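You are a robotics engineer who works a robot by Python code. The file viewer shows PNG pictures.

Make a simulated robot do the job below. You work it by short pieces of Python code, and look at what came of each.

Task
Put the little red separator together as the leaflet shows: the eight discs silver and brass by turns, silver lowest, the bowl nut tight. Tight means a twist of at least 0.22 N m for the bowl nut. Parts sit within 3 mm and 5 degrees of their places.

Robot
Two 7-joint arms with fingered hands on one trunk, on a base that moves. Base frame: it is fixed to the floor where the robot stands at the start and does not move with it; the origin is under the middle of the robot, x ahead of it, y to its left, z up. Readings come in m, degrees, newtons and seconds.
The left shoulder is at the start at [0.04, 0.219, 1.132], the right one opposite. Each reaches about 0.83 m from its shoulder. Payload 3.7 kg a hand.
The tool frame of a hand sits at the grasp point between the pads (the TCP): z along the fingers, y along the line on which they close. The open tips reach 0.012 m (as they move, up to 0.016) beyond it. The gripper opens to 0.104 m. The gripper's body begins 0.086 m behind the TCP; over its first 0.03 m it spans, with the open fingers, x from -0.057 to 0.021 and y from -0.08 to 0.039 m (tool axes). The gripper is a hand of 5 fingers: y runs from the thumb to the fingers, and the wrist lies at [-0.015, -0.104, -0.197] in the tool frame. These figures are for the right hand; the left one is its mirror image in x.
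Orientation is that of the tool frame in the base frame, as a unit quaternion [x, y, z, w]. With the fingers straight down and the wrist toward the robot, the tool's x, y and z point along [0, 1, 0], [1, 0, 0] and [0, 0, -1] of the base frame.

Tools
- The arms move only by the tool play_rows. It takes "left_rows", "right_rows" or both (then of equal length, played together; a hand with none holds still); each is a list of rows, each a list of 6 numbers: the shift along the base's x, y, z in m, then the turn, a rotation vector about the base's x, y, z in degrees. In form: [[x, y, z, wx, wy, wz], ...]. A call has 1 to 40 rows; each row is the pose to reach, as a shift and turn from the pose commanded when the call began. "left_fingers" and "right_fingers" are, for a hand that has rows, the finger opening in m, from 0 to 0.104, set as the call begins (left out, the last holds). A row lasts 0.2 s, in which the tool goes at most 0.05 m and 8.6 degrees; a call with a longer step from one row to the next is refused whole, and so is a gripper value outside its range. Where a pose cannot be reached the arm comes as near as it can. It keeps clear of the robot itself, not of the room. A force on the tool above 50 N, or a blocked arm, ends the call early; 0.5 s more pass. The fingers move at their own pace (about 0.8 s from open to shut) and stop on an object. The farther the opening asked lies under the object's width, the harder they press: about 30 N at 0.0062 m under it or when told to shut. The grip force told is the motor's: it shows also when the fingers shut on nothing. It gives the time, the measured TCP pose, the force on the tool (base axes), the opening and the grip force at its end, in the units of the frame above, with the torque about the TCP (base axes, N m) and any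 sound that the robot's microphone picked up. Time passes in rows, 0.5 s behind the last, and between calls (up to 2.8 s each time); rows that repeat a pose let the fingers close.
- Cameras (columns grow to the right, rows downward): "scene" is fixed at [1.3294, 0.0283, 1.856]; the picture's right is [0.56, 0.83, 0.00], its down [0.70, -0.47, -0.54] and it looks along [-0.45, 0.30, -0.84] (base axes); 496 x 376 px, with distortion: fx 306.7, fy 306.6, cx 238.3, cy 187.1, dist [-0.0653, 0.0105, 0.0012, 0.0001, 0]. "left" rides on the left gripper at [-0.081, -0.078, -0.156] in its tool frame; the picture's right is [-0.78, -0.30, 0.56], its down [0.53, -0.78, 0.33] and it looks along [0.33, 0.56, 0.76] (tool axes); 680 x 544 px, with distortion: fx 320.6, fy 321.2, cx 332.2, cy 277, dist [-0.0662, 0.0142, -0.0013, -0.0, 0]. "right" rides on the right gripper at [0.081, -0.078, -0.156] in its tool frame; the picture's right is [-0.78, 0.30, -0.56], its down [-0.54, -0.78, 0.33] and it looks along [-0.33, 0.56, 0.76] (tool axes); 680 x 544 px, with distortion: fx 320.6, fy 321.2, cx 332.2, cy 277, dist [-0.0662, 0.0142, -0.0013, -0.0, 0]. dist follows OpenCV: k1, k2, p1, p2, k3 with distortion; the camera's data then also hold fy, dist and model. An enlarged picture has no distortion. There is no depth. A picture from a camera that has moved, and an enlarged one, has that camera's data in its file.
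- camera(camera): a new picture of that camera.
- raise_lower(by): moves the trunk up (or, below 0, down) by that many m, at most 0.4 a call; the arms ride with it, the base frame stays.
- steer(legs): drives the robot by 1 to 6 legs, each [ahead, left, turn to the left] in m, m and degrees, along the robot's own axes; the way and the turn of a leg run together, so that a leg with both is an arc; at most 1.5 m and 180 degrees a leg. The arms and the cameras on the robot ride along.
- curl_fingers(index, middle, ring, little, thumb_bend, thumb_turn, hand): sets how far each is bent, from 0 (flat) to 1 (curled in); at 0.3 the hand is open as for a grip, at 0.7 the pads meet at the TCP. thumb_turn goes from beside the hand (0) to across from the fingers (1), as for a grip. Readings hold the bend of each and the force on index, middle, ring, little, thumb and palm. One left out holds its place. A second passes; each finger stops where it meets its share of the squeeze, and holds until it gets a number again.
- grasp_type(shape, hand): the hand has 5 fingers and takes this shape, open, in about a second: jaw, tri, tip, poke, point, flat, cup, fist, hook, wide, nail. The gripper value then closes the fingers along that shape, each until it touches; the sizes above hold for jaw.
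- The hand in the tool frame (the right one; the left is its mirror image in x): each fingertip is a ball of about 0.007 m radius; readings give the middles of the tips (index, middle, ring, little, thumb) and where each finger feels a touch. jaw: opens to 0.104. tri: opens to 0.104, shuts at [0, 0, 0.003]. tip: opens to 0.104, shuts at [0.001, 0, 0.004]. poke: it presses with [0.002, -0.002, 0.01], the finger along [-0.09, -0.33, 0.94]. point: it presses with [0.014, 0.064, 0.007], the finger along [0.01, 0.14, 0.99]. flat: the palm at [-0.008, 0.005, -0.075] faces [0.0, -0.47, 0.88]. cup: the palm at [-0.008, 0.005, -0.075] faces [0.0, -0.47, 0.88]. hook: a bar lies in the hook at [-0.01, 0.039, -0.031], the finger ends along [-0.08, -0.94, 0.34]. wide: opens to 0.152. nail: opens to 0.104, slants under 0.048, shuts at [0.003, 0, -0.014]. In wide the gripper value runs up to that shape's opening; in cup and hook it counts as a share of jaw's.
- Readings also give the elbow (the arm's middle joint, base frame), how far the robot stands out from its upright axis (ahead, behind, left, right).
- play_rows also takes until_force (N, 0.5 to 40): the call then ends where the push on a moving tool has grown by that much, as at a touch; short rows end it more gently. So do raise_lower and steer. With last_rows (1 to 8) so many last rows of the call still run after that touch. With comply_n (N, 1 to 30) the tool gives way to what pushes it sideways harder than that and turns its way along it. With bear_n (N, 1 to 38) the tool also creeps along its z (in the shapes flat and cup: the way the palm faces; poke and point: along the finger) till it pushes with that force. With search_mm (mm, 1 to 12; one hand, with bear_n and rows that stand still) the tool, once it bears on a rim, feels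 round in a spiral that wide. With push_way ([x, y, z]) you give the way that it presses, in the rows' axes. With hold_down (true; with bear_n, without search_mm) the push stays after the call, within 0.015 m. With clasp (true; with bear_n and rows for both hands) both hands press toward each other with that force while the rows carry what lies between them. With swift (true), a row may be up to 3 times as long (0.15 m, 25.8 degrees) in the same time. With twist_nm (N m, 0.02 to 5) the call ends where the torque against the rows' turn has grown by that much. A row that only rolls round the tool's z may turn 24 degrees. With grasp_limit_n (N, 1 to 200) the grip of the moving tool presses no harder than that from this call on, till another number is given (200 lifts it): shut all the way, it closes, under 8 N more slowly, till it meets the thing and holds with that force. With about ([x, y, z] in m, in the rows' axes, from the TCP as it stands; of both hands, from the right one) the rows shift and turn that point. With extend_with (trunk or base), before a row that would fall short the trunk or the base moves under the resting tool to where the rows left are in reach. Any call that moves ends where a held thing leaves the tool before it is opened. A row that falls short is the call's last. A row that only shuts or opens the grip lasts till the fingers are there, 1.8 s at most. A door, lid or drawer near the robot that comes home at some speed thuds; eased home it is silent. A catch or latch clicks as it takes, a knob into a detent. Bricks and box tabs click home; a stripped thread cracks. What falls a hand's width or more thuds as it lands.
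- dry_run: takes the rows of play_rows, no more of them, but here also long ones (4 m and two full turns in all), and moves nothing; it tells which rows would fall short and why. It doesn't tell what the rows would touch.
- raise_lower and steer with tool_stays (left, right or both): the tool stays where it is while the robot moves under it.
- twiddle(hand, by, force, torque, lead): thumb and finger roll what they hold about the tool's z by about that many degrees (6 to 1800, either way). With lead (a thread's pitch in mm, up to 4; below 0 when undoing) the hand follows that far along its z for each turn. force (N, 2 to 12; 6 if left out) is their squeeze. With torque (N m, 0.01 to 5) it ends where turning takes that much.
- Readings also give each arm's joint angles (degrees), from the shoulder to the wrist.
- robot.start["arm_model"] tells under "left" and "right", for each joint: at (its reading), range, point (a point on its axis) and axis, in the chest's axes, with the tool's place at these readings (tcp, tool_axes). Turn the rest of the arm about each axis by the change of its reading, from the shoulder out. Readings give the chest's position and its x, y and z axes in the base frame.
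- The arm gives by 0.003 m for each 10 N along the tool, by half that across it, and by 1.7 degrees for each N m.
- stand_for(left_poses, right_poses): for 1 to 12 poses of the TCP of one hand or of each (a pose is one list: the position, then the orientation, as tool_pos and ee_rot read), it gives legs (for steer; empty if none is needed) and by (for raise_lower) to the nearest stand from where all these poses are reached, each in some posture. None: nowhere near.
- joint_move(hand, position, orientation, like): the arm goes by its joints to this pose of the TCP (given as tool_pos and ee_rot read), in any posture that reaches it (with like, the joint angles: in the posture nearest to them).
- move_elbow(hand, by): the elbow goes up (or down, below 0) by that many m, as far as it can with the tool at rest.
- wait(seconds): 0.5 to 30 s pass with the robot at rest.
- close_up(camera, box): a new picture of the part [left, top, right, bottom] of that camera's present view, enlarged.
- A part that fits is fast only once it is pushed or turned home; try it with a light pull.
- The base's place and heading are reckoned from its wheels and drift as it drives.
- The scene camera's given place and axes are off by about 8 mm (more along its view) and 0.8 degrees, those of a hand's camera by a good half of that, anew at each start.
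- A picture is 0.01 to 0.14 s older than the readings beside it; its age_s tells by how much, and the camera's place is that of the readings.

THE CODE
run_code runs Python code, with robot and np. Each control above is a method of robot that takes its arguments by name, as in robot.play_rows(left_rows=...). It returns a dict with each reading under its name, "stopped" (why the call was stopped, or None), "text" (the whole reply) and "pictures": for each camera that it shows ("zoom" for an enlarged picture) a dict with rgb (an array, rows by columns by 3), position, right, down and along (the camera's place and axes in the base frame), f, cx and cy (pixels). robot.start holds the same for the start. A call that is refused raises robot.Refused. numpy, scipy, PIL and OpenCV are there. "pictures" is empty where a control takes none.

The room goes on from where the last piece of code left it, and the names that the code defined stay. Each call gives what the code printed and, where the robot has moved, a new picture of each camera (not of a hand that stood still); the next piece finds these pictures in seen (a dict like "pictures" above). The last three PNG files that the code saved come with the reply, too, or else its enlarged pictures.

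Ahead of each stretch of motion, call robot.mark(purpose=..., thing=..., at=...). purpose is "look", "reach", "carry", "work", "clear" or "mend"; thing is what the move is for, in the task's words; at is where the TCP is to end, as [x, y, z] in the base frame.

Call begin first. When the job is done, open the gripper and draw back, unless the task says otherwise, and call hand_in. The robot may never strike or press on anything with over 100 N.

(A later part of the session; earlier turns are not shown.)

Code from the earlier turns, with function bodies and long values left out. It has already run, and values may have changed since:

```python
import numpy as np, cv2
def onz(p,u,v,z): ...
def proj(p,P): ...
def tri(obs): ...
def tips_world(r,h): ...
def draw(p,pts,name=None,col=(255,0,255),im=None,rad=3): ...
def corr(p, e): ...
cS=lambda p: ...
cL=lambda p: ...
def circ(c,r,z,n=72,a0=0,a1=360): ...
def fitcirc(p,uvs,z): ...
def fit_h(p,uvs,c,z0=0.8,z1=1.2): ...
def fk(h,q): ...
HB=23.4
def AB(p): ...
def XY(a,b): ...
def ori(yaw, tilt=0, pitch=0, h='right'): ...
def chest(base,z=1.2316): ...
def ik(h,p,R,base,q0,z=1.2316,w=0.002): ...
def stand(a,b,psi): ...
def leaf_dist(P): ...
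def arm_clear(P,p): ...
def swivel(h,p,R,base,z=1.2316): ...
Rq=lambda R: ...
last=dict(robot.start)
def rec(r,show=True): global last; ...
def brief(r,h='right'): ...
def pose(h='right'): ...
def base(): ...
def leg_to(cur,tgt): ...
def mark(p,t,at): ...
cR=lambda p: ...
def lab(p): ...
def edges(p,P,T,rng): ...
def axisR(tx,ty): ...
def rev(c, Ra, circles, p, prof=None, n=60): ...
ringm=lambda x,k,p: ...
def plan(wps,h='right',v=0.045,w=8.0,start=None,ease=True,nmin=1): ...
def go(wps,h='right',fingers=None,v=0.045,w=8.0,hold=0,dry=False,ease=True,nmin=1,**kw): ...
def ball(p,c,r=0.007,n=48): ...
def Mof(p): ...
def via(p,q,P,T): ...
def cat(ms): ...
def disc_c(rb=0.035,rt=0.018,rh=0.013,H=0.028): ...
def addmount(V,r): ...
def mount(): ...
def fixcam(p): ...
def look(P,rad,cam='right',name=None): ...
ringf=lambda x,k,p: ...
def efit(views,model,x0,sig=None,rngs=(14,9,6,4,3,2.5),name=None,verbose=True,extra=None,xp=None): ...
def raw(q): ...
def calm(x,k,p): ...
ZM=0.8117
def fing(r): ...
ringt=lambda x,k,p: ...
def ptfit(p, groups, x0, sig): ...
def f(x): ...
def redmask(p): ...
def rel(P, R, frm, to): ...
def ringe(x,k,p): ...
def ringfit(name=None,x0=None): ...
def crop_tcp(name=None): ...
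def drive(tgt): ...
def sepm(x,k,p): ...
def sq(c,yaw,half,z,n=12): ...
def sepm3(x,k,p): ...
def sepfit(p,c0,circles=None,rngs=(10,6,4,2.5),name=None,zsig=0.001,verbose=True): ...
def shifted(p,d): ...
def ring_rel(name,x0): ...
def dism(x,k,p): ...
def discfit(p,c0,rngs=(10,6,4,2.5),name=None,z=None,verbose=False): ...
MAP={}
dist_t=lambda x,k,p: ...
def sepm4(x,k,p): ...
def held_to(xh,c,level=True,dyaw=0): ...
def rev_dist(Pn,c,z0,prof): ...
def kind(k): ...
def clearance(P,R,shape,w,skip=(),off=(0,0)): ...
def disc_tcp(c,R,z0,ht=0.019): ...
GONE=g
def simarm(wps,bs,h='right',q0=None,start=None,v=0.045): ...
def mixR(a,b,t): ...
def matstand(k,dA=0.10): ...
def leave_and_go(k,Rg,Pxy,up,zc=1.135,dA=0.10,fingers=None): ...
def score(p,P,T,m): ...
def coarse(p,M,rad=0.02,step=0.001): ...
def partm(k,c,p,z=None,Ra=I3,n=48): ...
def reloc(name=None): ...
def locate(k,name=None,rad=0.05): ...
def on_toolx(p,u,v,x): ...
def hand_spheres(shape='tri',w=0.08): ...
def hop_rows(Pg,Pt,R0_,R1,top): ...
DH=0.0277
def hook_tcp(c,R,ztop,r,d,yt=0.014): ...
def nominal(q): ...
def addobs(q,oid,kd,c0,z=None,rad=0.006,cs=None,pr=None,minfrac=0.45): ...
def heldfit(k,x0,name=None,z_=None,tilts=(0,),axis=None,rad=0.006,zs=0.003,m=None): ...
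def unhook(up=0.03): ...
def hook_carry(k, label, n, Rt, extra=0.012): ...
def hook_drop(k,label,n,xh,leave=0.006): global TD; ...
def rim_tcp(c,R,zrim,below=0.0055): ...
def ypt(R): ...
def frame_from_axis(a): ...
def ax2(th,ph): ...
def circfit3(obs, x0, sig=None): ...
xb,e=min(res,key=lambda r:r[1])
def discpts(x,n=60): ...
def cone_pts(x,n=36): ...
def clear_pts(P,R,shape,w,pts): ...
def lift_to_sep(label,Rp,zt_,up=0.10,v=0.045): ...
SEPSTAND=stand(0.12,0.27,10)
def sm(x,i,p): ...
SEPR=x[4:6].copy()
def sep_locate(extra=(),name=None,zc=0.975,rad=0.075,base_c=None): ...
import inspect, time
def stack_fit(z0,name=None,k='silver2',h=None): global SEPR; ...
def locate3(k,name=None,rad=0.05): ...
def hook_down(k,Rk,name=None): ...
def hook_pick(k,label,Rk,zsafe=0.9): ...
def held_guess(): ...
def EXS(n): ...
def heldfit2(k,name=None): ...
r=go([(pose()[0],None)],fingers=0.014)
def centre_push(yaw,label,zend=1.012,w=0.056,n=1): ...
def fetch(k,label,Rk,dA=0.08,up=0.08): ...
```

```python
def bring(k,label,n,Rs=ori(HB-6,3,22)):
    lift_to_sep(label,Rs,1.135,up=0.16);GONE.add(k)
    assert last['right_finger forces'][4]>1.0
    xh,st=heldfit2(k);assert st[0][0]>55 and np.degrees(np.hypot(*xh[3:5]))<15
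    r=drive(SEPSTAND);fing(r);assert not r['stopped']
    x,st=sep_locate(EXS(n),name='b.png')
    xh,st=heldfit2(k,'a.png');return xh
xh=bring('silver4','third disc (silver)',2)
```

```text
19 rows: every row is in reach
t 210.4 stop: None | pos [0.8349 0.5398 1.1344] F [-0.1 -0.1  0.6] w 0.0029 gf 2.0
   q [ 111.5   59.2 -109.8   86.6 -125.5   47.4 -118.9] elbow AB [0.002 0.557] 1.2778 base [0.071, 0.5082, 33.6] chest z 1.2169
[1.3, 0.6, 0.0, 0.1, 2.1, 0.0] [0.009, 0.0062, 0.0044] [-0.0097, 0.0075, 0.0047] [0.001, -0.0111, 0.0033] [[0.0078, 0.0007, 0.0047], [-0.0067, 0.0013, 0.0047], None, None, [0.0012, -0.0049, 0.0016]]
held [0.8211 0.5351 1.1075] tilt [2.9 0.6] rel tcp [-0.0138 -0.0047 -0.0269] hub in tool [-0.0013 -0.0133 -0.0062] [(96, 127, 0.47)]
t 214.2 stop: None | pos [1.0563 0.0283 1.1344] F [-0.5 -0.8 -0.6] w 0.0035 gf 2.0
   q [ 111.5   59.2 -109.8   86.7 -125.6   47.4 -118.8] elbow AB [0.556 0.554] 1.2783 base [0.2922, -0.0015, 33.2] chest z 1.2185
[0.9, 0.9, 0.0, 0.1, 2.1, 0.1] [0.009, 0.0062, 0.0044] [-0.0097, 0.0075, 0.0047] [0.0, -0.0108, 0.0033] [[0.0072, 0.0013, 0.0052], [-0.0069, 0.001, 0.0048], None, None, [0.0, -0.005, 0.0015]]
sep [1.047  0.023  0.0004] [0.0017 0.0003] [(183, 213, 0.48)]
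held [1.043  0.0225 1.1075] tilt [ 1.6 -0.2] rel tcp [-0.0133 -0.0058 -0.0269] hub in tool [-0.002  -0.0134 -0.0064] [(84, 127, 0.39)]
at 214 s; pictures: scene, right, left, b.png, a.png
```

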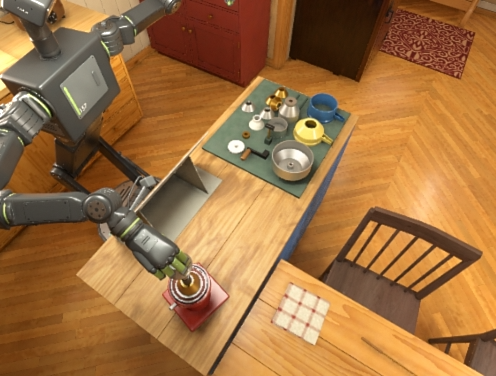

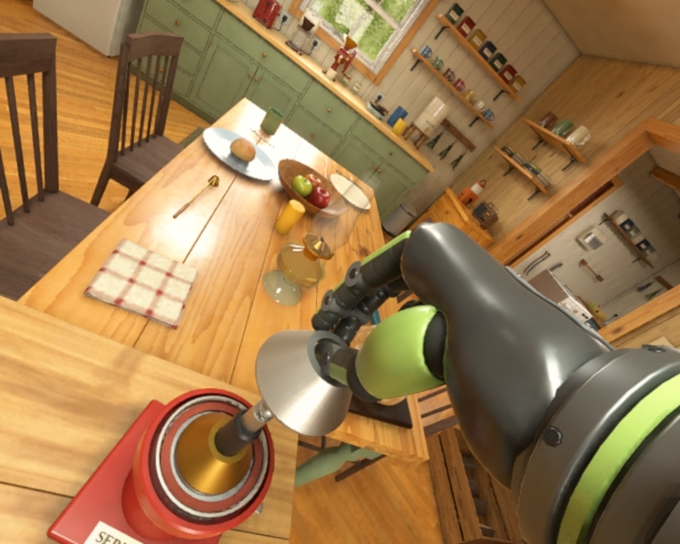

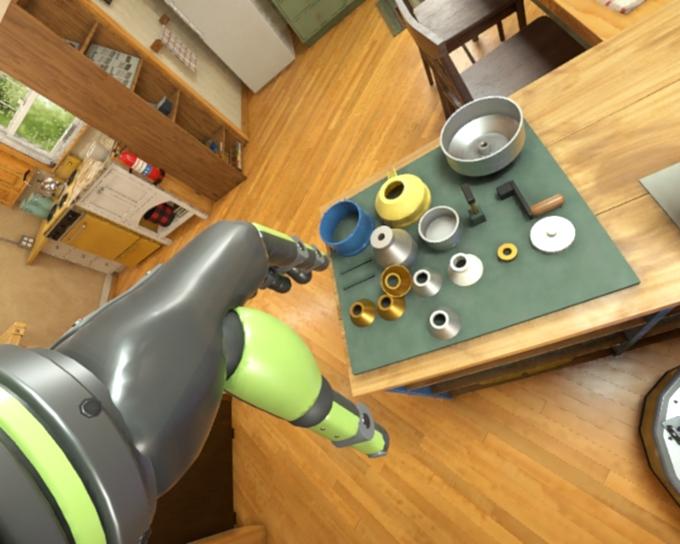

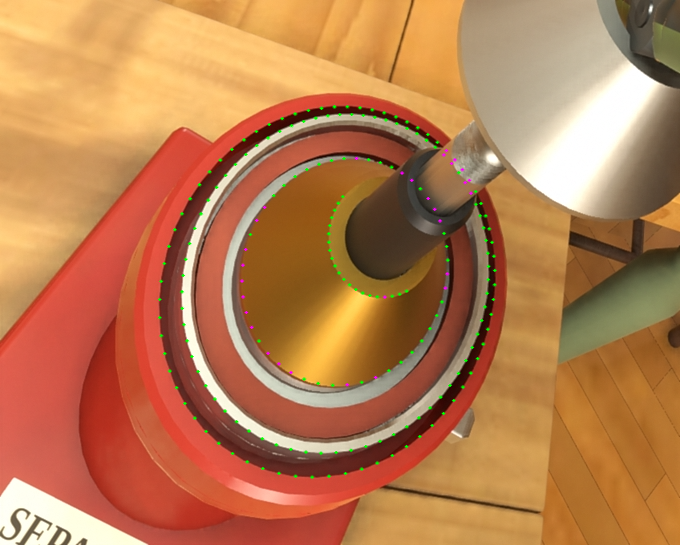

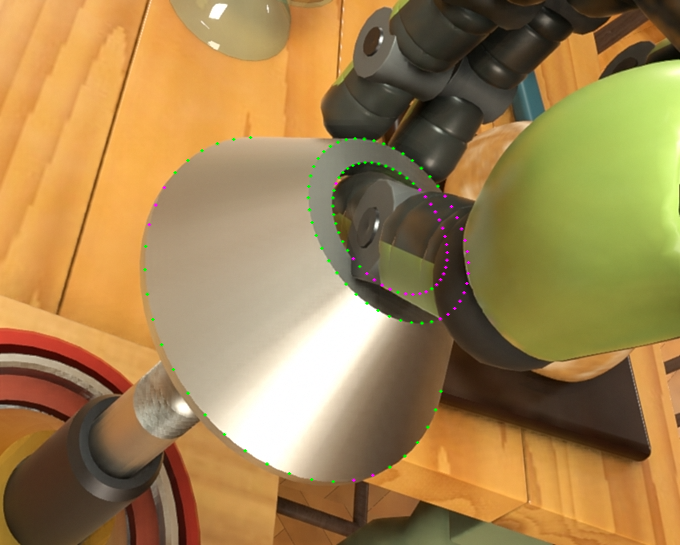

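```python
def put(k,label,xh,n,bias=0.0045,z=1.053):
    yh=pose()[1][:,1]*[1,1,0];yh/=np.linalg.norm(yh)
    c=np.r_[SEPR,z]-bias*yh
    P,R=held_to(xh,c,level=np.degrees(np.hypot(*xh[3:5]))>2.5);print(P,ypt(R))
    wp=[(P+[0,0,0.018],R),(P,R)];assert go(wp,dry=True,v=0.015)
    r=go(wp,v=0.015);fing(r)
    x,st=sep_locate(EXS(n))
    xh,st=heldfit2(k,'b.png');e=xh[:2]+(axisR(*xh[3:5])@[0,0,0.024])[:2]-SEPR;print('hub-sep',e,'along',e@yh[:2]);assert np.linalg.norm(e)<0.007 and xh[2]<1.058
    mark('clear',label,pose()[0])
    r=go([(pose()[0],None)],fingers=0.014);fing(r)
    return look(np.r_[SEPR,1.0],0.075,name='a.png')
z_=put('silver4','third disc (silver)',xh,2)
```

```text
[1.056  0.0275 1.0799] [-6.   3.3 21.9]
6 rows: every row is in reach
t 215.6 stop: None | pos [1.0559 0.0279 1.0796] F [ 0.7 -0.8 -0.4] w 0.0036 gf 1.4
   q [ 105.    59.9 -110.3   87.9 -133.8   43.7 -111.4] elbow AB [0.557 0.561] 1.2597 base [0.2923, -0.0015, 33.2] chest z 1.2185
[1.2, 0.8, 0.1, 0.0, 2.2, 0.0] [0.009, 0.0062, 0.0044] [-0.0097, 0.0075, 0.0047] [0.0, -0.0108, 0.0033] [[0.0068, 0.0011, 0.0044], [-0.0073, 0.0009, 0.0047], None, None, [0.0013, -0.0053, 0.0016]]
sep [1.0471 0.0225 0.    ] [ 0.0001 -0.0005] [(160, 204, 0.43)]
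held [1.0425 0.0225 1.0528] tilt [ 1.6 -0.4] rel tcp [-0.0134 -0.0054 -0.0268] hub in tool [-0.0015 -0.0135 -0.0064] [(85, 127, 0.41)]
hub-sep [-0.0048 -0.0007] along -0.004753095681510177
t 216.9 stop: None | pos [1.0559 0.0276 1.08  ] F [ 0.3  0.7 -0.2] w 0.0139 gf 0.1
   q [ 105.    59.9 -110.3   87.9 -133.8   43.7 -111.5] elbow AB [0.557 0.561] 1.2597 base [0.2922, -0.0015, 33.2] chest z 1.2185
[0.0, 0.0, 0.0, 0.1, 0.0, 0.1] [0.0089, 0.0141, 0.0042] [-0.0092, 0.0148, 0.0041] [0.0005, -0.0145, 0.0035] None
at 217 s; pictures: scene, right, b.png, a.png
```

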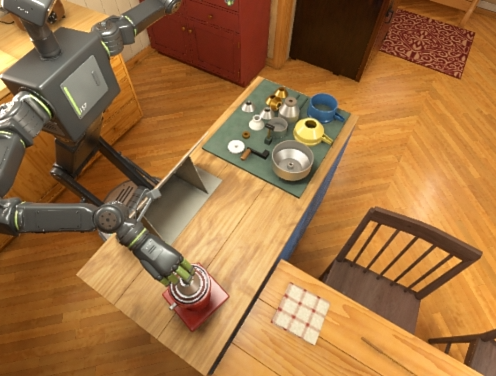

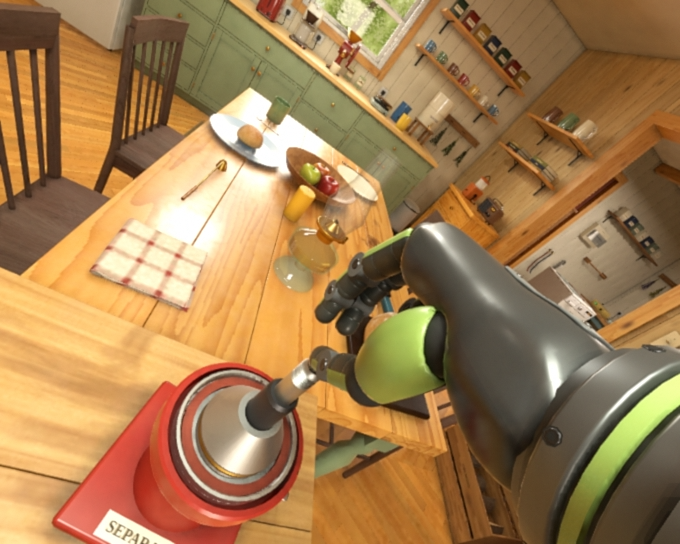

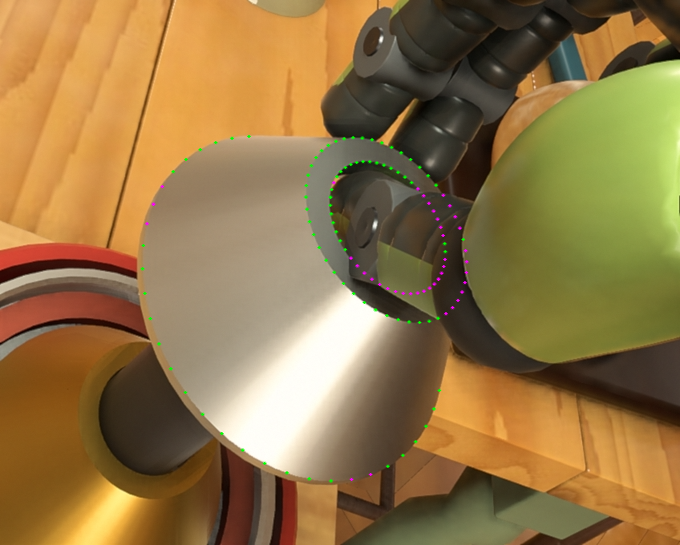

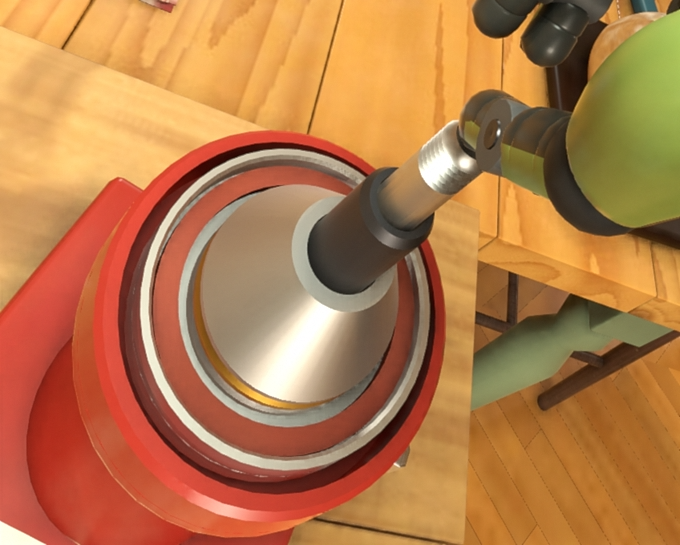

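```python
x,st=stack_fit(0.9625,'b.png')
assert abs(x[2]-0.9625)<0.002
fetch('brassC','fourth disc (brass)',ori(HB+5,0,15),up=0.035)
```

```text
stack [ 1.047   0.0223  0.9618 -0.0008 -0.0001] [(237, 254, 0.25)]
14 rows: every row is in reach
t 220.6 stop: None | pos [0.7199 0.2715 1.1349] F [-0.2 -0.4  0.5] w 0.0146 gf 0.1
   q [ 114.5   18.3 -100.5  109.9 -121.4   86.2  -80.5] elbow AB [0.36  0.637] 1.3386 base [0.2922, -0.0015, 33.2] chest z 1.2157
t 225.2 stop: None | pos [0.4705 0.8592 1.1341] F [0.4 0.  0.6] w 0.0146 gf 0.1
   q [ 114.4   18.3 -100.4  109.6 -120.9   86.2  -80.9] elbow AB [-0.281  0.64 ] 1.3436 base [0.0473, 0.5836, 33.6] chest z 1.216
reloc [ 0.0019 -0.0011 -0.0001] [(299, 437, 0.54)] ['silver1', 'brassB', 'brassC', 'topdisc', 'cup']
(np.float64(0.0374), 'brassB')
8 rows: every row is in reach
t 227.4 stop: None | pos [0.4719 0.8585 0.8618] F [-0.3  0.   0.3] w 0.0146 gf 0.2
   q [  85.3   10.6 -121.9  100.2 -154.4   78.   -59.8] elbow AB [-0.325  0.667] 1.1804 base [0.0473, 0.5836, 33.6] chest z 1.216
brassC [0.4622 0.8532 0.8131] [ 0.0005 -0.0006] [(109, 130, 0.37)]
t 229.3 stop: None | pos [0.4769 0.8617 0.8393] F [ 0.2  0.6 -0.5] w 0.0146 gf 0.0
   q [  82.7    9.8 -123.3   96.3 -157.    75.9  -58.8] elbow AB [-0.329  0.662] 1.1655 base [0.0473, 0.5836, 33.6] chest z 1.216
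t 230.4 stop: None | pos [0.4772 0.8616 0.8394] F [0.3 0.9 0.9] w 0.0026 gf 1.9
   q [  82.7    9.8 -123.3   96.3 -157.    75.9  -58.8] elbow AB [-0.329  0.662] 1.1655 base [0.0473, 0.5836, 33.6] chest z 1.216
[2.8, 0.5, 0.0, 0.0, 2.8, 0.1] [0.0091, 0.0068, 0.0039] [-0.0076, 0.0079, 0.0043] [0.0006, -0.0111, 0.0026] [[0.0081, 0.0017, 0.0059], [-0.0069, 0.0018, 0.0045], None, None, [-0.0003, -0.0052, 0.002]]
at 230 s; pictures: scene, right, left, b.png, a.png
```

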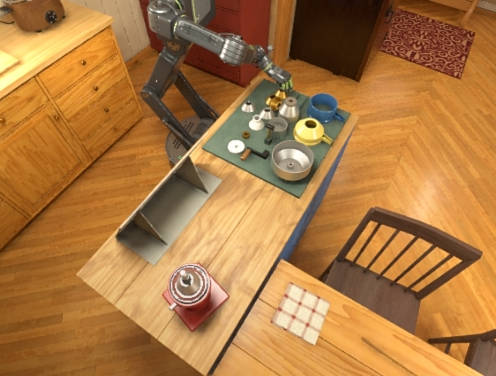

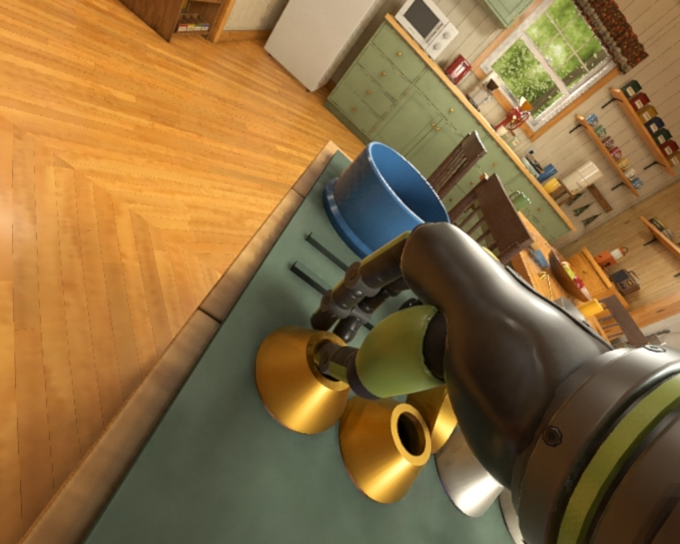

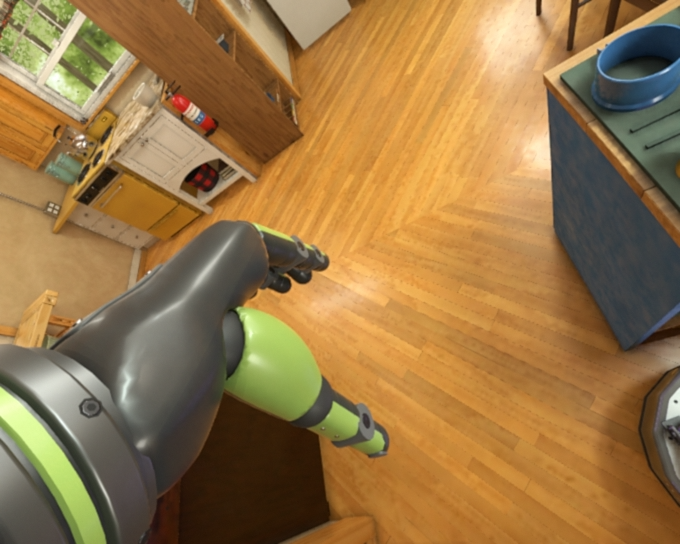

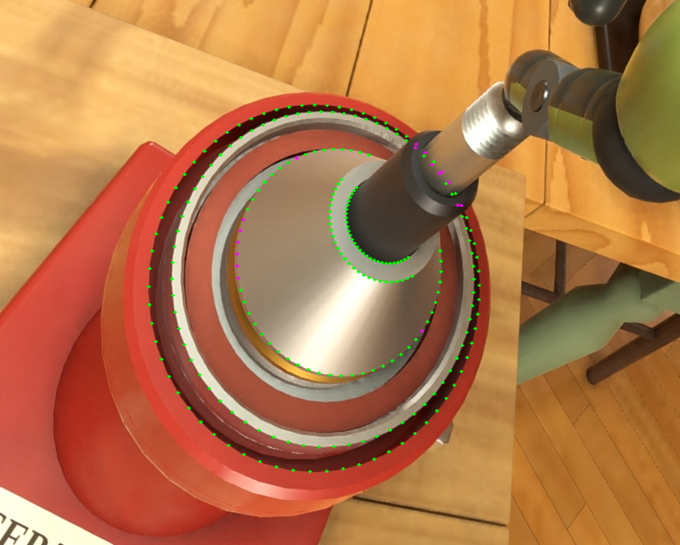

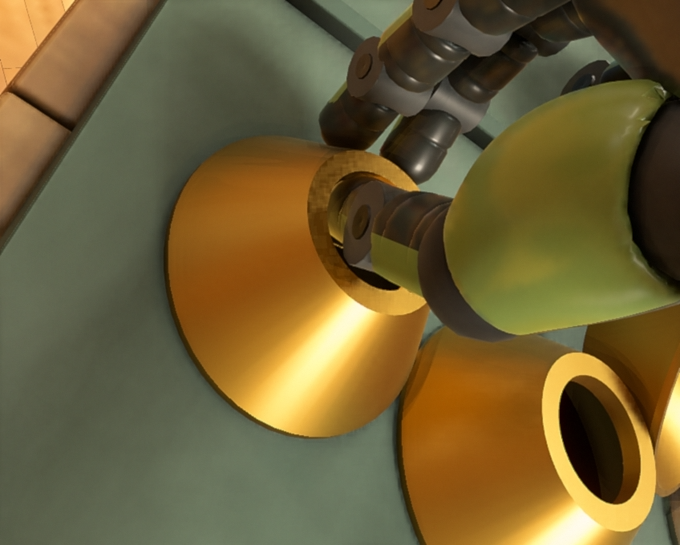

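```python
xh=bring('brassC','fourth disc (brass)',3)
z_=put('brassC','fourth disc (brass)',xh,3)
```

```text
18 rows: every row is in reach
t 235.2 stop: None | pos [0.8136 0.6184 1.1348] F [-0.5 -0.7  0.1] w 0.0001 gf 2.2
   q [ 112.1   58.4 -111.2   84.8 -124.7   46.4 -119.5] elbow AB [-0.085  0.565] 1.2839 base [0.0473, 0.5836, 33.6] chest z 1.2167
[1.6, 1.0, 0.0, 0.0, 3.1, 0.0] [0.0091, 0.0062, 0.0051] [-0.0078, 0.0073, 0.0037] [0.0, -0.0097, 0.0026] [[0.0067, 0.0009, 0.006], [-0.007, 0.0018, 0.0052], None, None, [0.0001, -0.0047, 0.0017]]
held [0.8004 0.6114 1.1079] tilt [-1.   0.9] rel tcp [-0.0132 -0.007  -0.0269] hub in tool [-0.002  -0.0128 -0.0061] [(85, 127, 0.48)]
t 239.4 stop: None | pos [1.0638 0.0346 1.1346] F [ 0.6  0.4 -0.1] w 0.0001 gf 2.6
   q [ 112.1   58.3 -111.2   84.7 -124.5   46.4 -119.7] elbow AB [0.546 0.561] 1.2818 base [0.2929, 0.0072, 33.4] chest z 1.2184
[1.6, 1.0, 0.1, 0.1, 3.0, 0.1] [0.0091, 0.0062, 0.0051] [-0.0078, 0.0073, 0.0037] [0.0, -0.0097, 0.0026] [[0.0071, 0.0009, 0.0061], [-0.0068, 0.0016, 0.0053], None, None, [-0.0002, -0.0046, 0.0022]]
sep [1.0518 0.0297 0.0001] [0.0047 0.0072] [(152, 213, 0.27)]
held [1.0506 0.0277 1.1077] tilt [-1.  1.] rel tcp [-0.0132 -0.0069 -0.0269] hub in tool [-0.002  -0.0128 -0.006 ] [(86, 127, 0.42)]
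[1.0607 0.0353 1.0799] [-6.   3.  21.7]
6 rows: every row is in reach
t 240.9 stop: None | pos [1.0595 0.0353 1.0807] F [ 0.4  0.3 -0.5] w 0.0001 gf 2.4
   q [ 105.6   59.2 -111.5   86.7 -133.3   43.1 -111.4] elbow AB [0.547 0.566] 1.261 base [0.2929, 0.0072, 33.4] chest z 1.2183
[1.5, 1.1, 0.1, 0.0, 3.0, 0.0] [0.0091, 0.0062, 0.0051] [-0.0078, 0.0073, 0.0037] [0.0, -0.0097, 0.0026] [[0.0074, 0.0011, 0.0049], [-0.0067, 0.002, 0.0043], None, None, [-0.0001, -0.0047, 0.0026]]
sep [1.0512 0.0293 0.0005] [-0.0005 -0.0004] [(135, 204, 0.49)]
held [1.0463 0.0284 1.0538] tilt [-0.9  1. ] rel tcp [-0.0132 -0.0069 -0.0269] hub in tool [-0.002  -0.0128 -0.006 ] [(85, 127, 0.39)]
hub-sep [-0.0045 -0.0005] along -0.0044199127020617965
t 241.9 stop: None | pos [1.059  0.0365 1.0821] F [ 0.1 -0.2 -0.2] w 0.013 gf 0.0
   q [ 105.7   59.1 -111.5   86.7 -133.2   43.1 -111.6] elbow AB [0.547 0.566] 1.261 base [0.2929, 0.0072, 33.4] chest z 1.2184
[0.0, 0.0, 0.0, 0.1, 0.0, 0.1] [0.0089, 0.0146, 0.0051] [-0.008, 0.0153, 0.0041] [-0.0005, -0.016, 0.0036] None
at 242 s; pictures: scene, right, left, b.png, a.png
```

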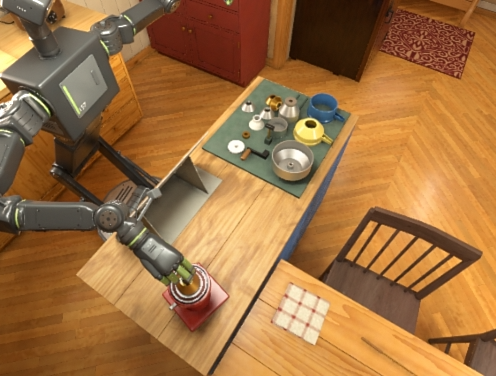

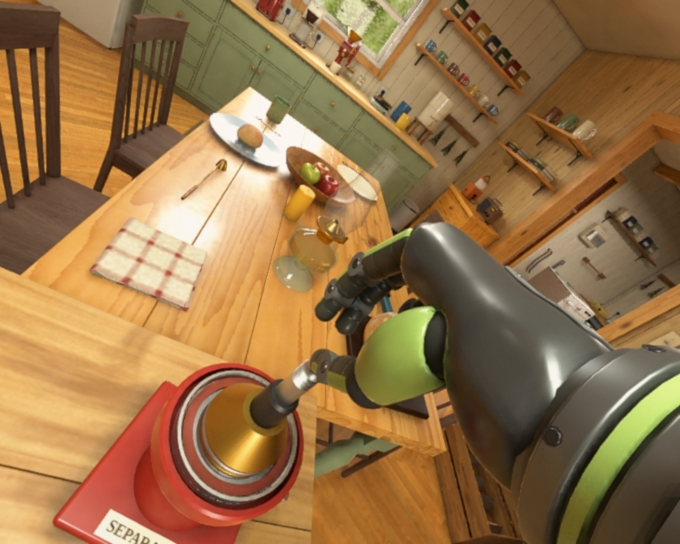

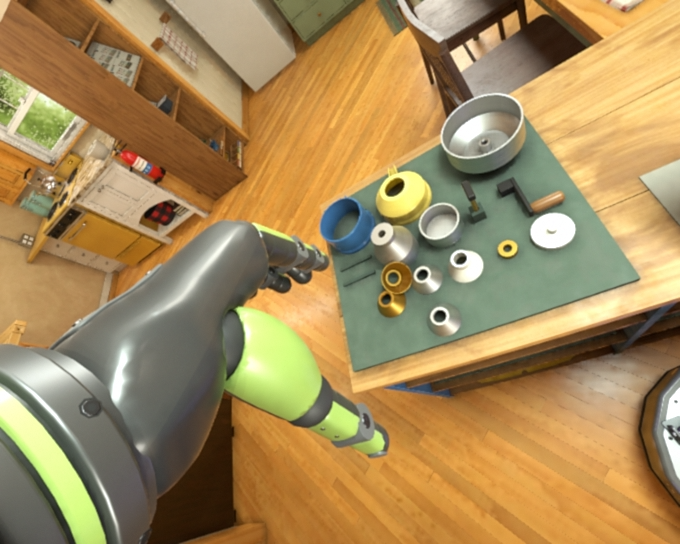

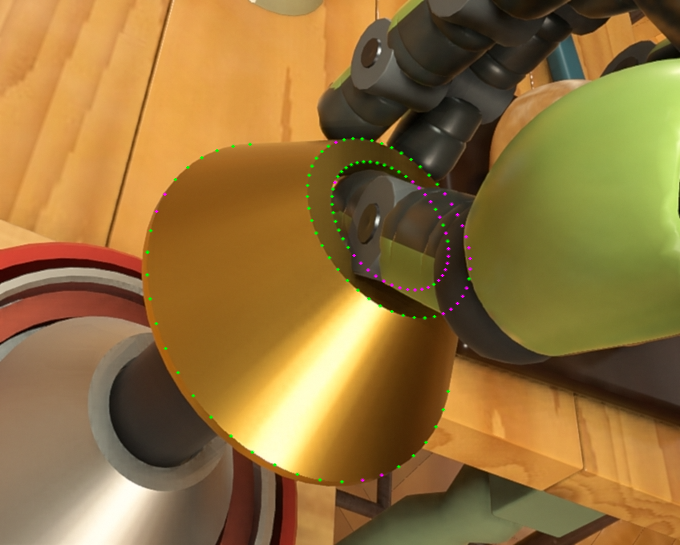

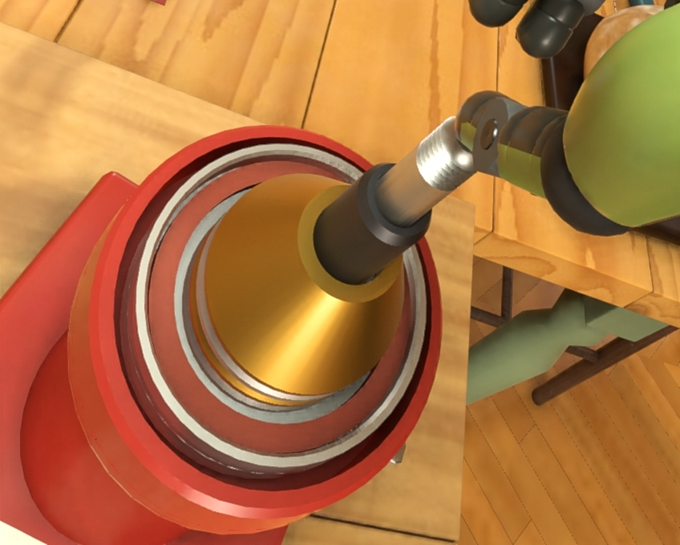

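```python
x,st=stack_fit(0.9685,'b.png')
assert abs(x[2]-0.9685)<0.002
k='silver3';label='fifth disc (silver)';Rk=ori(HB+5,0,15)
Ph=hook_tcp(MAP[k],Rk,ZM+DH,-0.001,-0.016)
mark('reach',label,hook_tcp(MAP[k],Rk,ZM+DH,.0055,.0075))
leave_and_go(k,Rk,Ph[:2],0.035,dA=0.08)
reloc()
cA=np.r_[XY(-0.497,0.785),0.835]
BA1=look(cA,0.07,name='c.png');MAP1={k_:v.copy() for k_,v in MAP.items()}
hook_pick(k,label,Rk)
BA2=look(cA,0.07,name='a.png')
```

```text
stack [ 1.0512  0.03    0.9686 -0.0012 -0.0003] [(190, 253, 0.55)]
15 rows: every row is in reach
t 245.9 stop: None | pos [0.6456 0.2464 1.1333] F [-0.3  0.5  0. ] w 0.013 gf 0.1
   q [ 117.4   14.6  -97.7  121.6 -116.4   95.2  -68.2] elbow AB [0.332 0.631] 1.3623 base [0.2929, 0.0072, 33.4] chest z 1.2174
t 249.7 stop: None | pos [0.4604 0.6755 1.1329] F [ 0.3  0.4 -0.6] w 0.013 gf 0.1
   q [ 117.3   14.8  -97.6  121.6 -116.2   94.8  -68.7] elbow AB [-0.133  0.632] 1.3589 base [0.1099, 0.4305, 33.4] chest z 1.2171
reloc [ 0.0025  0.0064 -0.0016] [(397, 538, 0.59)] ['silver1', 'silver3', 'brassB', 'topdisc', 'nut', 'cup', 'float']
(np.float64(0.0302), 'silver1')
8 rows: every row is in reach
t 252.3 stop: None | pos [0.4625 0.6801 0.8616] F [ 0.5  0.1 -0.3] w 0.013 gf 0.0
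   q [  87.8    3.7 -127.   110.7 -151.6   88.3  -47.5] elbow AB [-0.199  0.66 ] 1.195 base [0.1099, 0.4305, 33.4] chest z 1.2171
silver3 [0.4502 0.673  0.8119] [-0.0018 -0.0003] [(108, 130, 0.35)]
t 253.9 stop: None | pos [0.4654 0.6815 0.8396] F [-0.2  0.2  0.2] w 0.013 gf 0.0
   q [  85.     3.  -129.   107.4 -153.9   86.7  -46.6] elbow AB [-0.202  0.656] 1.1762 base [0.1099, 0.4305, 33.4] chest z 1.2171
t 254.8 stop: None | pos [0.4653 0.6814 0.8395] F [-0.3 -0.5  0. ] w 0.0049 gf 1.7
   q [  85.     3.  -129.   107.4 -153.9   86.7  -46.6] elbow AB [-0.198  0.656] 1.1764 base [0.1099, 0.4305, 33.4] chest z 1.2171
[1.3, 0.7, 0.1, 0.1, 2.0, 0.0] [0.0091, 0.0068, 0.0042] [-0.01, 0.0071, 0.0024] [0.0, -0.0109, 0.0021] [[0.0075, 0.001, 0.0047], [-0.0075, 0.0018, 0.0042], None, None, [-0.0006, -0.0053, -0.0001]]
at 255 s; pictures: scene, right, left, b.png, c.png, a.png
```

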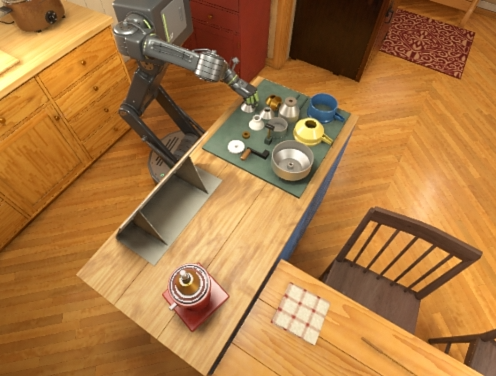

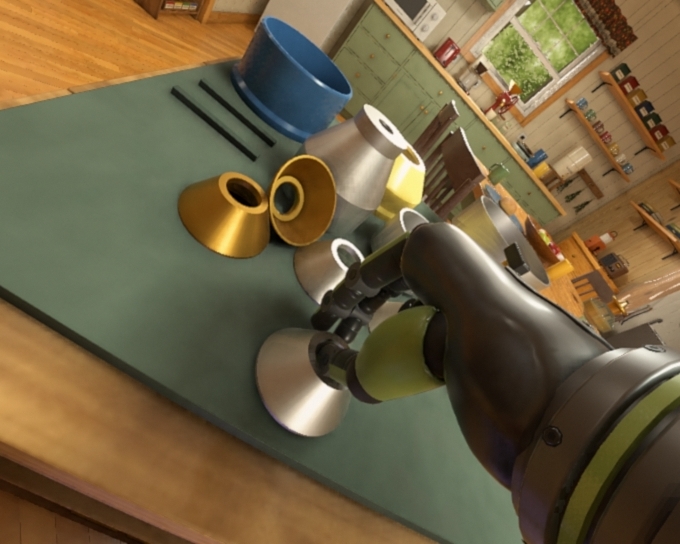

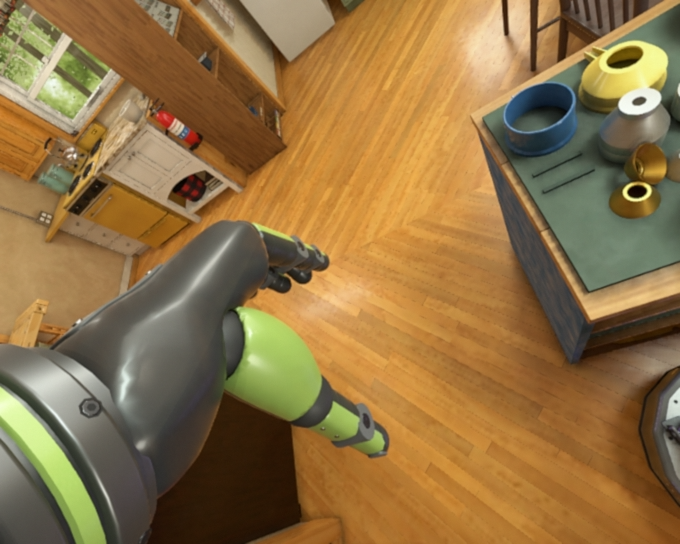

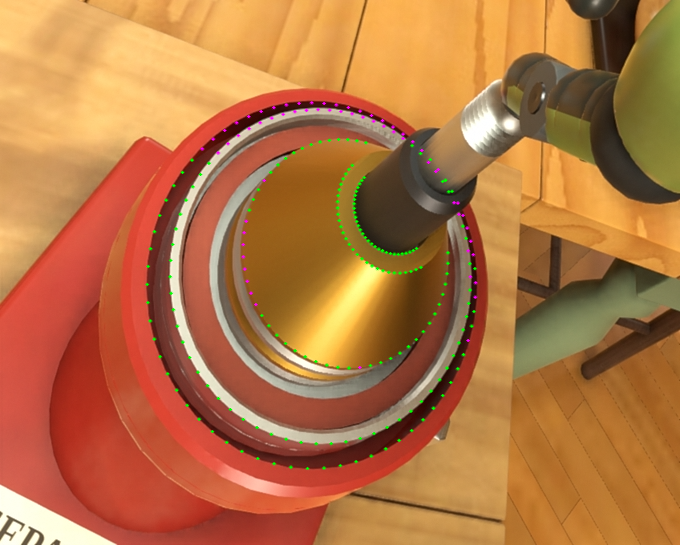

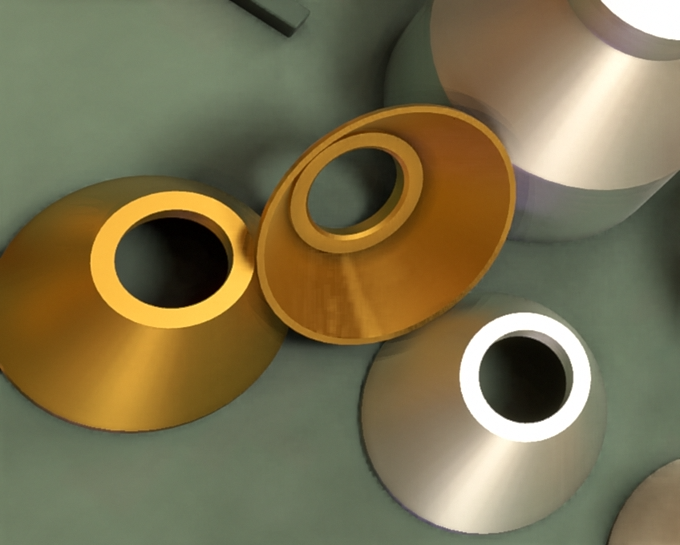

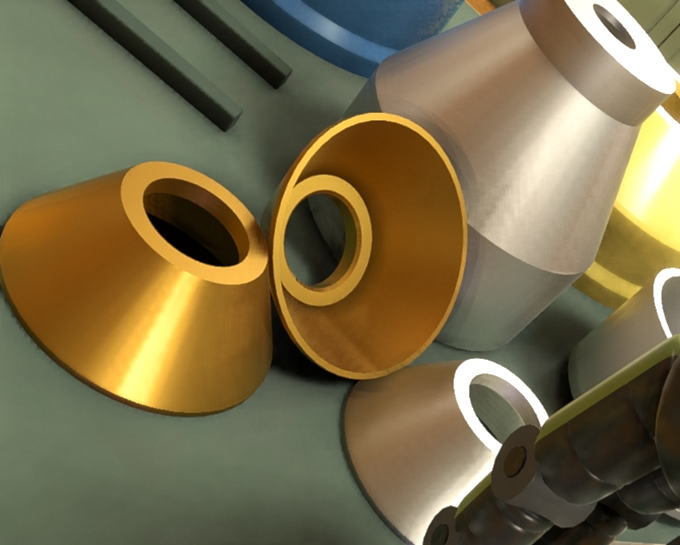

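```python
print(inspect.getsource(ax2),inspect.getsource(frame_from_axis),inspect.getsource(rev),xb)
def tipm(x,i,p):
    Ra=frame_from_axis(ax2(x[3],x[4]))
    return rev(x[:3],Ra,[(0.0347,0,'all'),(0.0329,0,'all'),(0.0129,0.0213,'all'),(0.0177,0.0213,'all')],p,None,n=48)
x0=np.array(xb,float);x0[:2]+=MAP['brassB']-[0.4817,0.7814]
best=None
for dx in(-.004,0,.004):
  for dy in(-.004,0,.004):
    x,st=efit([BA1,BA2],tipm,x0+[dx,dy,0,0,0],sig=[1,1,1,1,1],rngs=(20,12,8,5,3,2.5),verbose=False)
    s=st[0][0]+st[1][0]
    if best is None or s>best[0]:best=(s,x)
xA,st=efit([BA1,BA2],tipm,best[1],rngs=(2.5,),name='c.png');print(ax2(*xA[3:5]),np.degrees(xA[3:5]),AB(xA[:2]),MAP['brassB'],MAP['silver1'],MAP['hood'])
xA_ref=MAP['brassB'].copy()
xh=bring('silver3','fifth disc (silver)',4)
z_=put('silver3','fifth disc (silver)',xh,4)
```

```text
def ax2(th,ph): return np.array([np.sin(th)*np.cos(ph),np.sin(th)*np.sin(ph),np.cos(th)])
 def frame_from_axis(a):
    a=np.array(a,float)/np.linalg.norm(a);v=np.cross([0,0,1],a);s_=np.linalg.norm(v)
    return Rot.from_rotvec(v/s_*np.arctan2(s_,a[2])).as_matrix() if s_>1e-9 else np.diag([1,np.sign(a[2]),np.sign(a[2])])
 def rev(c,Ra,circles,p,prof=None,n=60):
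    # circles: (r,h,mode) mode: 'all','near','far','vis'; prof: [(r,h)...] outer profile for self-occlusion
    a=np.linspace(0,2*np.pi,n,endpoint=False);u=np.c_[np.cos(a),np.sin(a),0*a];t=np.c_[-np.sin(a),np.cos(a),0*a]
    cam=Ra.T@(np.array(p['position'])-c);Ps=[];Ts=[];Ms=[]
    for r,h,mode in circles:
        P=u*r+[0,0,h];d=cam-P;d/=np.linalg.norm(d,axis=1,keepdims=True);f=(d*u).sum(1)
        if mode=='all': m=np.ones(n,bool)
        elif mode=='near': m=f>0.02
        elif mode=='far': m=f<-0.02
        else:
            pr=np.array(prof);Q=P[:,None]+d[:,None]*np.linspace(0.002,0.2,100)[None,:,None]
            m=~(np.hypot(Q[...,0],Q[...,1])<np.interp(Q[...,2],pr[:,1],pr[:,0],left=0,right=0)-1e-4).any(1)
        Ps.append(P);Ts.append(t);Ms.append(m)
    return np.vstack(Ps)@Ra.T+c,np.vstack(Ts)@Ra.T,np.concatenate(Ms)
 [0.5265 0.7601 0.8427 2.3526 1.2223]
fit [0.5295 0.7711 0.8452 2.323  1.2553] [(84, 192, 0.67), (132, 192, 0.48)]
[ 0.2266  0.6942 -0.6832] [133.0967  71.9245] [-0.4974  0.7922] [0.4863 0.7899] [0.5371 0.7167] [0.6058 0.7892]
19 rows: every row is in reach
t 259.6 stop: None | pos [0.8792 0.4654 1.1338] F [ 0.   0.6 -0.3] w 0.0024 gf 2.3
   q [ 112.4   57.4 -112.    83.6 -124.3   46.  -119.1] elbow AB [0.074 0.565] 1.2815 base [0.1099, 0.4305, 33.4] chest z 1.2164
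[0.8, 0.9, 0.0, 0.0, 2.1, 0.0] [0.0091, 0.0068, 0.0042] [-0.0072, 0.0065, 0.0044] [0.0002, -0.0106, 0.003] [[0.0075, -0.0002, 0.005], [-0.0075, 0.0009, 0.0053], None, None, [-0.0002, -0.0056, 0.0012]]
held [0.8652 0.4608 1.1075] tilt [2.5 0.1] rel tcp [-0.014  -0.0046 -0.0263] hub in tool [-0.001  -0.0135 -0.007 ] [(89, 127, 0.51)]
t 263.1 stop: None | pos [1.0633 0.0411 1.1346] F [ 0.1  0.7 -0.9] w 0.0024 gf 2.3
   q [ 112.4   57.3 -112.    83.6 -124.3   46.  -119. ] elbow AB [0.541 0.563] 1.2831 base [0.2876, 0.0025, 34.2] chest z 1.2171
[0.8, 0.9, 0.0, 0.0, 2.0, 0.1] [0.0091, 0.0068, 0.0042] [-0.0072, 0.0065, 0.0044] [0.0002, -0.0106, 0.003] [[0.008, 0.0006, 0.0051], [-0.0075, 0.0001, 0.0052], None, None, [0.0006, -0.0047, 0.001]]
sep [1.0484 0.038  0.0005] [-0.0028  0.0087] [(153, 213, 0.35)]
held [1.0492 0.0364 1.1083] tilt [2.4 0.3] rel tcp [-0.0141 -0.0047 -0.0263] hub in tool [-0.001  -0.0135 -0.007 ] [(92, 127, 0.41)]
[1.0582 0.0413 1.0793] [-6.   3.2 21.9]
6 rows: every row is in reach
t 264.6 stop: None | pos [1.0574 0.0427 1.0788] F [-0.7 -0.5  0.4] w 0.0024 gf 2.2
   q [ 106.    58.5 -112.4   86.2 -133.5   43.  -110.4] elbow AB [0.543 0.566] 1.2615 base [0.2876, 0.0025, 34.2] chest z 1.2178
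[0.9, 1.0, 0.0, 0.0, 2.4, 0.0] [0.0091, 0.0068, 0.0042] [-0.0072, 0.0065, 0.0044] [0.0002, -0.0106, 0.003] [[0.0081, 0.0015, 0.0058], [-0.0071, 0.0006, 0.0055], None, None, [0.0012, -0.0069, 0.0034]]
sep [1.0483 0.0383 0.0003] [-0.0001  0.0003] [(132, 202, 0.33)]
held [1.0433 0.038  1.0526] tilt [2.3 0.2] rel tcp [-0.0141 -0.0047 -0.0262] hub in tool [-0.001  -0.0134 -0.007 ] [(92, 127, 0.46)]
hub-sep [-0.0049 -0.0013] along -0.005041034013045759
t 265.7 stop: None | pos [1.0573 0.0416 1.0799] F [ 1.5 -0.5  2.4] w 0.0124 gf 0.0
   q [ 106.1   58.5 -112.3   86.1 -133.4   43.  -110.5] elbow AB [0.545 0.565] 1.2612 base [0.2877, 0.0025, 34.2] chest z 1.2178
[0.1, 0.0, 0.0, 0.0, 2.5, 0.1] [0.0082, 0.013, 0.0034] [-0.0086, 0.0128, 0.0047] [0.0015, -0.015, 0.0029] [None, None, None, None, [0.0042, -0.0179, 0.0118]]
at 266 s; pictures: scene, right, left, c.png, b.png, a.png
```

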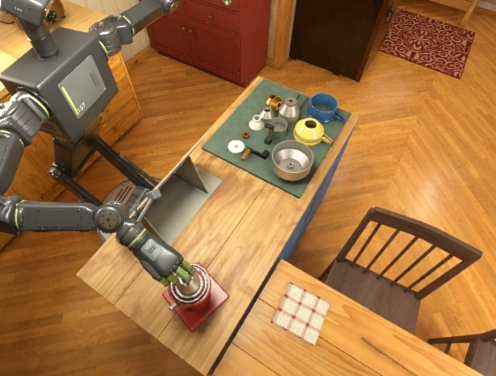

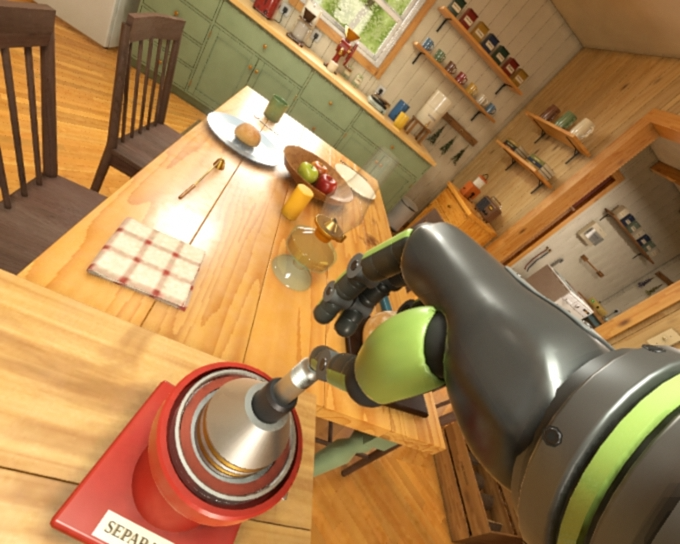

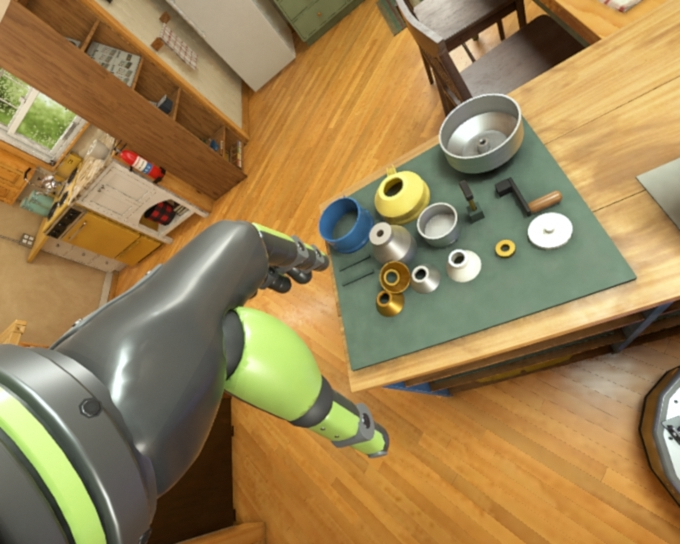

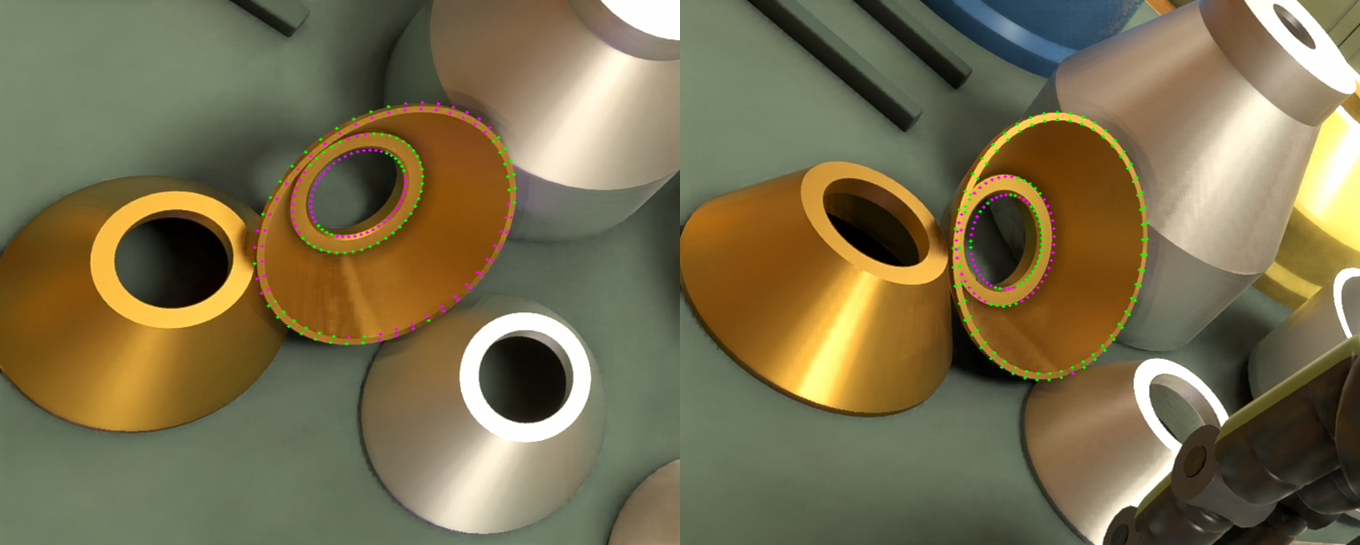

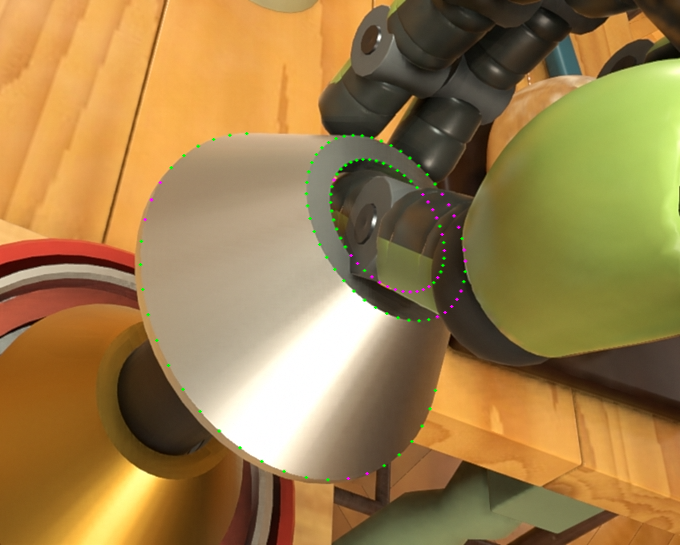

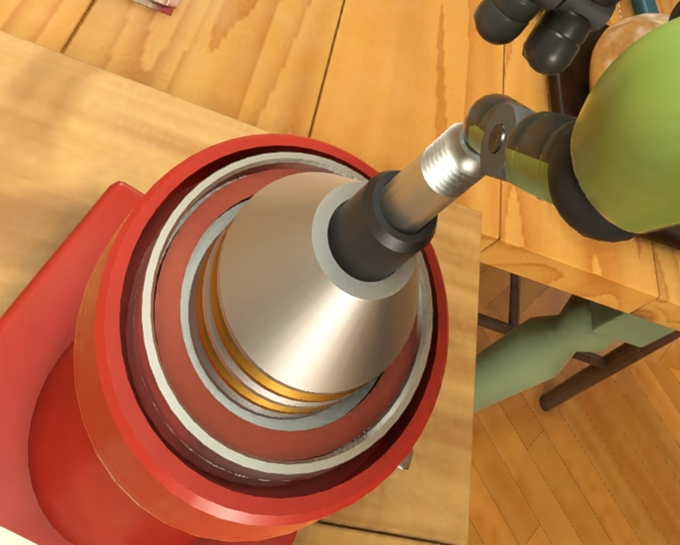

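```python
x,st=stack_fit(0.975,'b.png')
am=robot.start['arm_model']['right'];print(am.keys() if isinstance(am,dict) else am)
print(am)
print(last['right_joint angles'],last['left_joint angles'])
```

```text
stack [ 1.0482  0.0372  0.9739 -0.0006  0.0001] [(235, 252, 0.35)]
dict_keys(['at', 'range', 'point', 'axis', 'slides', 'tcp', 'tool_axes'])
{'at': [113.85, 16.17, -74.14, 102.79, -99.97, 104.33, -96.35], 'range': [[-66.0, 170.0], [-23.0, 147.0], [-147.0, 147.0], [2.0, 144.0], [-164.0, 164.0], [-115.0, 115.0], [-172.0, 172.0]], 'point': [[0.0385, -0.1529, 0.0003], [0.0385, -0.2215, 0.0002], [0.1221, -0.248, 0.0372], [0.3197, -0.2916, 0.1308], [0.3315, -0.2028, 0.1648], [0.3188, -0.0112, 0.2176], [0.3519, -0.0111, 0.1738]], 'axis': [[0.0, -1.0, -0.0021], [0.4055, 0.0019, -0.9141], [0.8779, -0.2792, 0.3889], [-0.4596, -0.2643, 0.8479], [-0.0637, 0.962, 0.2654], [-0.7928, 0.1127, -0.5989], [0.603, 0.0026, -0.7977]], 'slides': [False, False, False, False, False, False, False], 'tcp': [0.4235, 0.0044, 0.0206], 'tool_axes': [[0.0001, 1.0, 0.0034], [1.0, -0.0001, 0.0015], [0.0015, 0.0034, -1.0]]}
[106.1, 58.5, -112.3, 86.1, -133.4, 43.0, -110.5] [83.1, 77.8, -21.6, 97.4, 84.3, -115.8, 13.1]
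at 266 s; pictures: b.png
```

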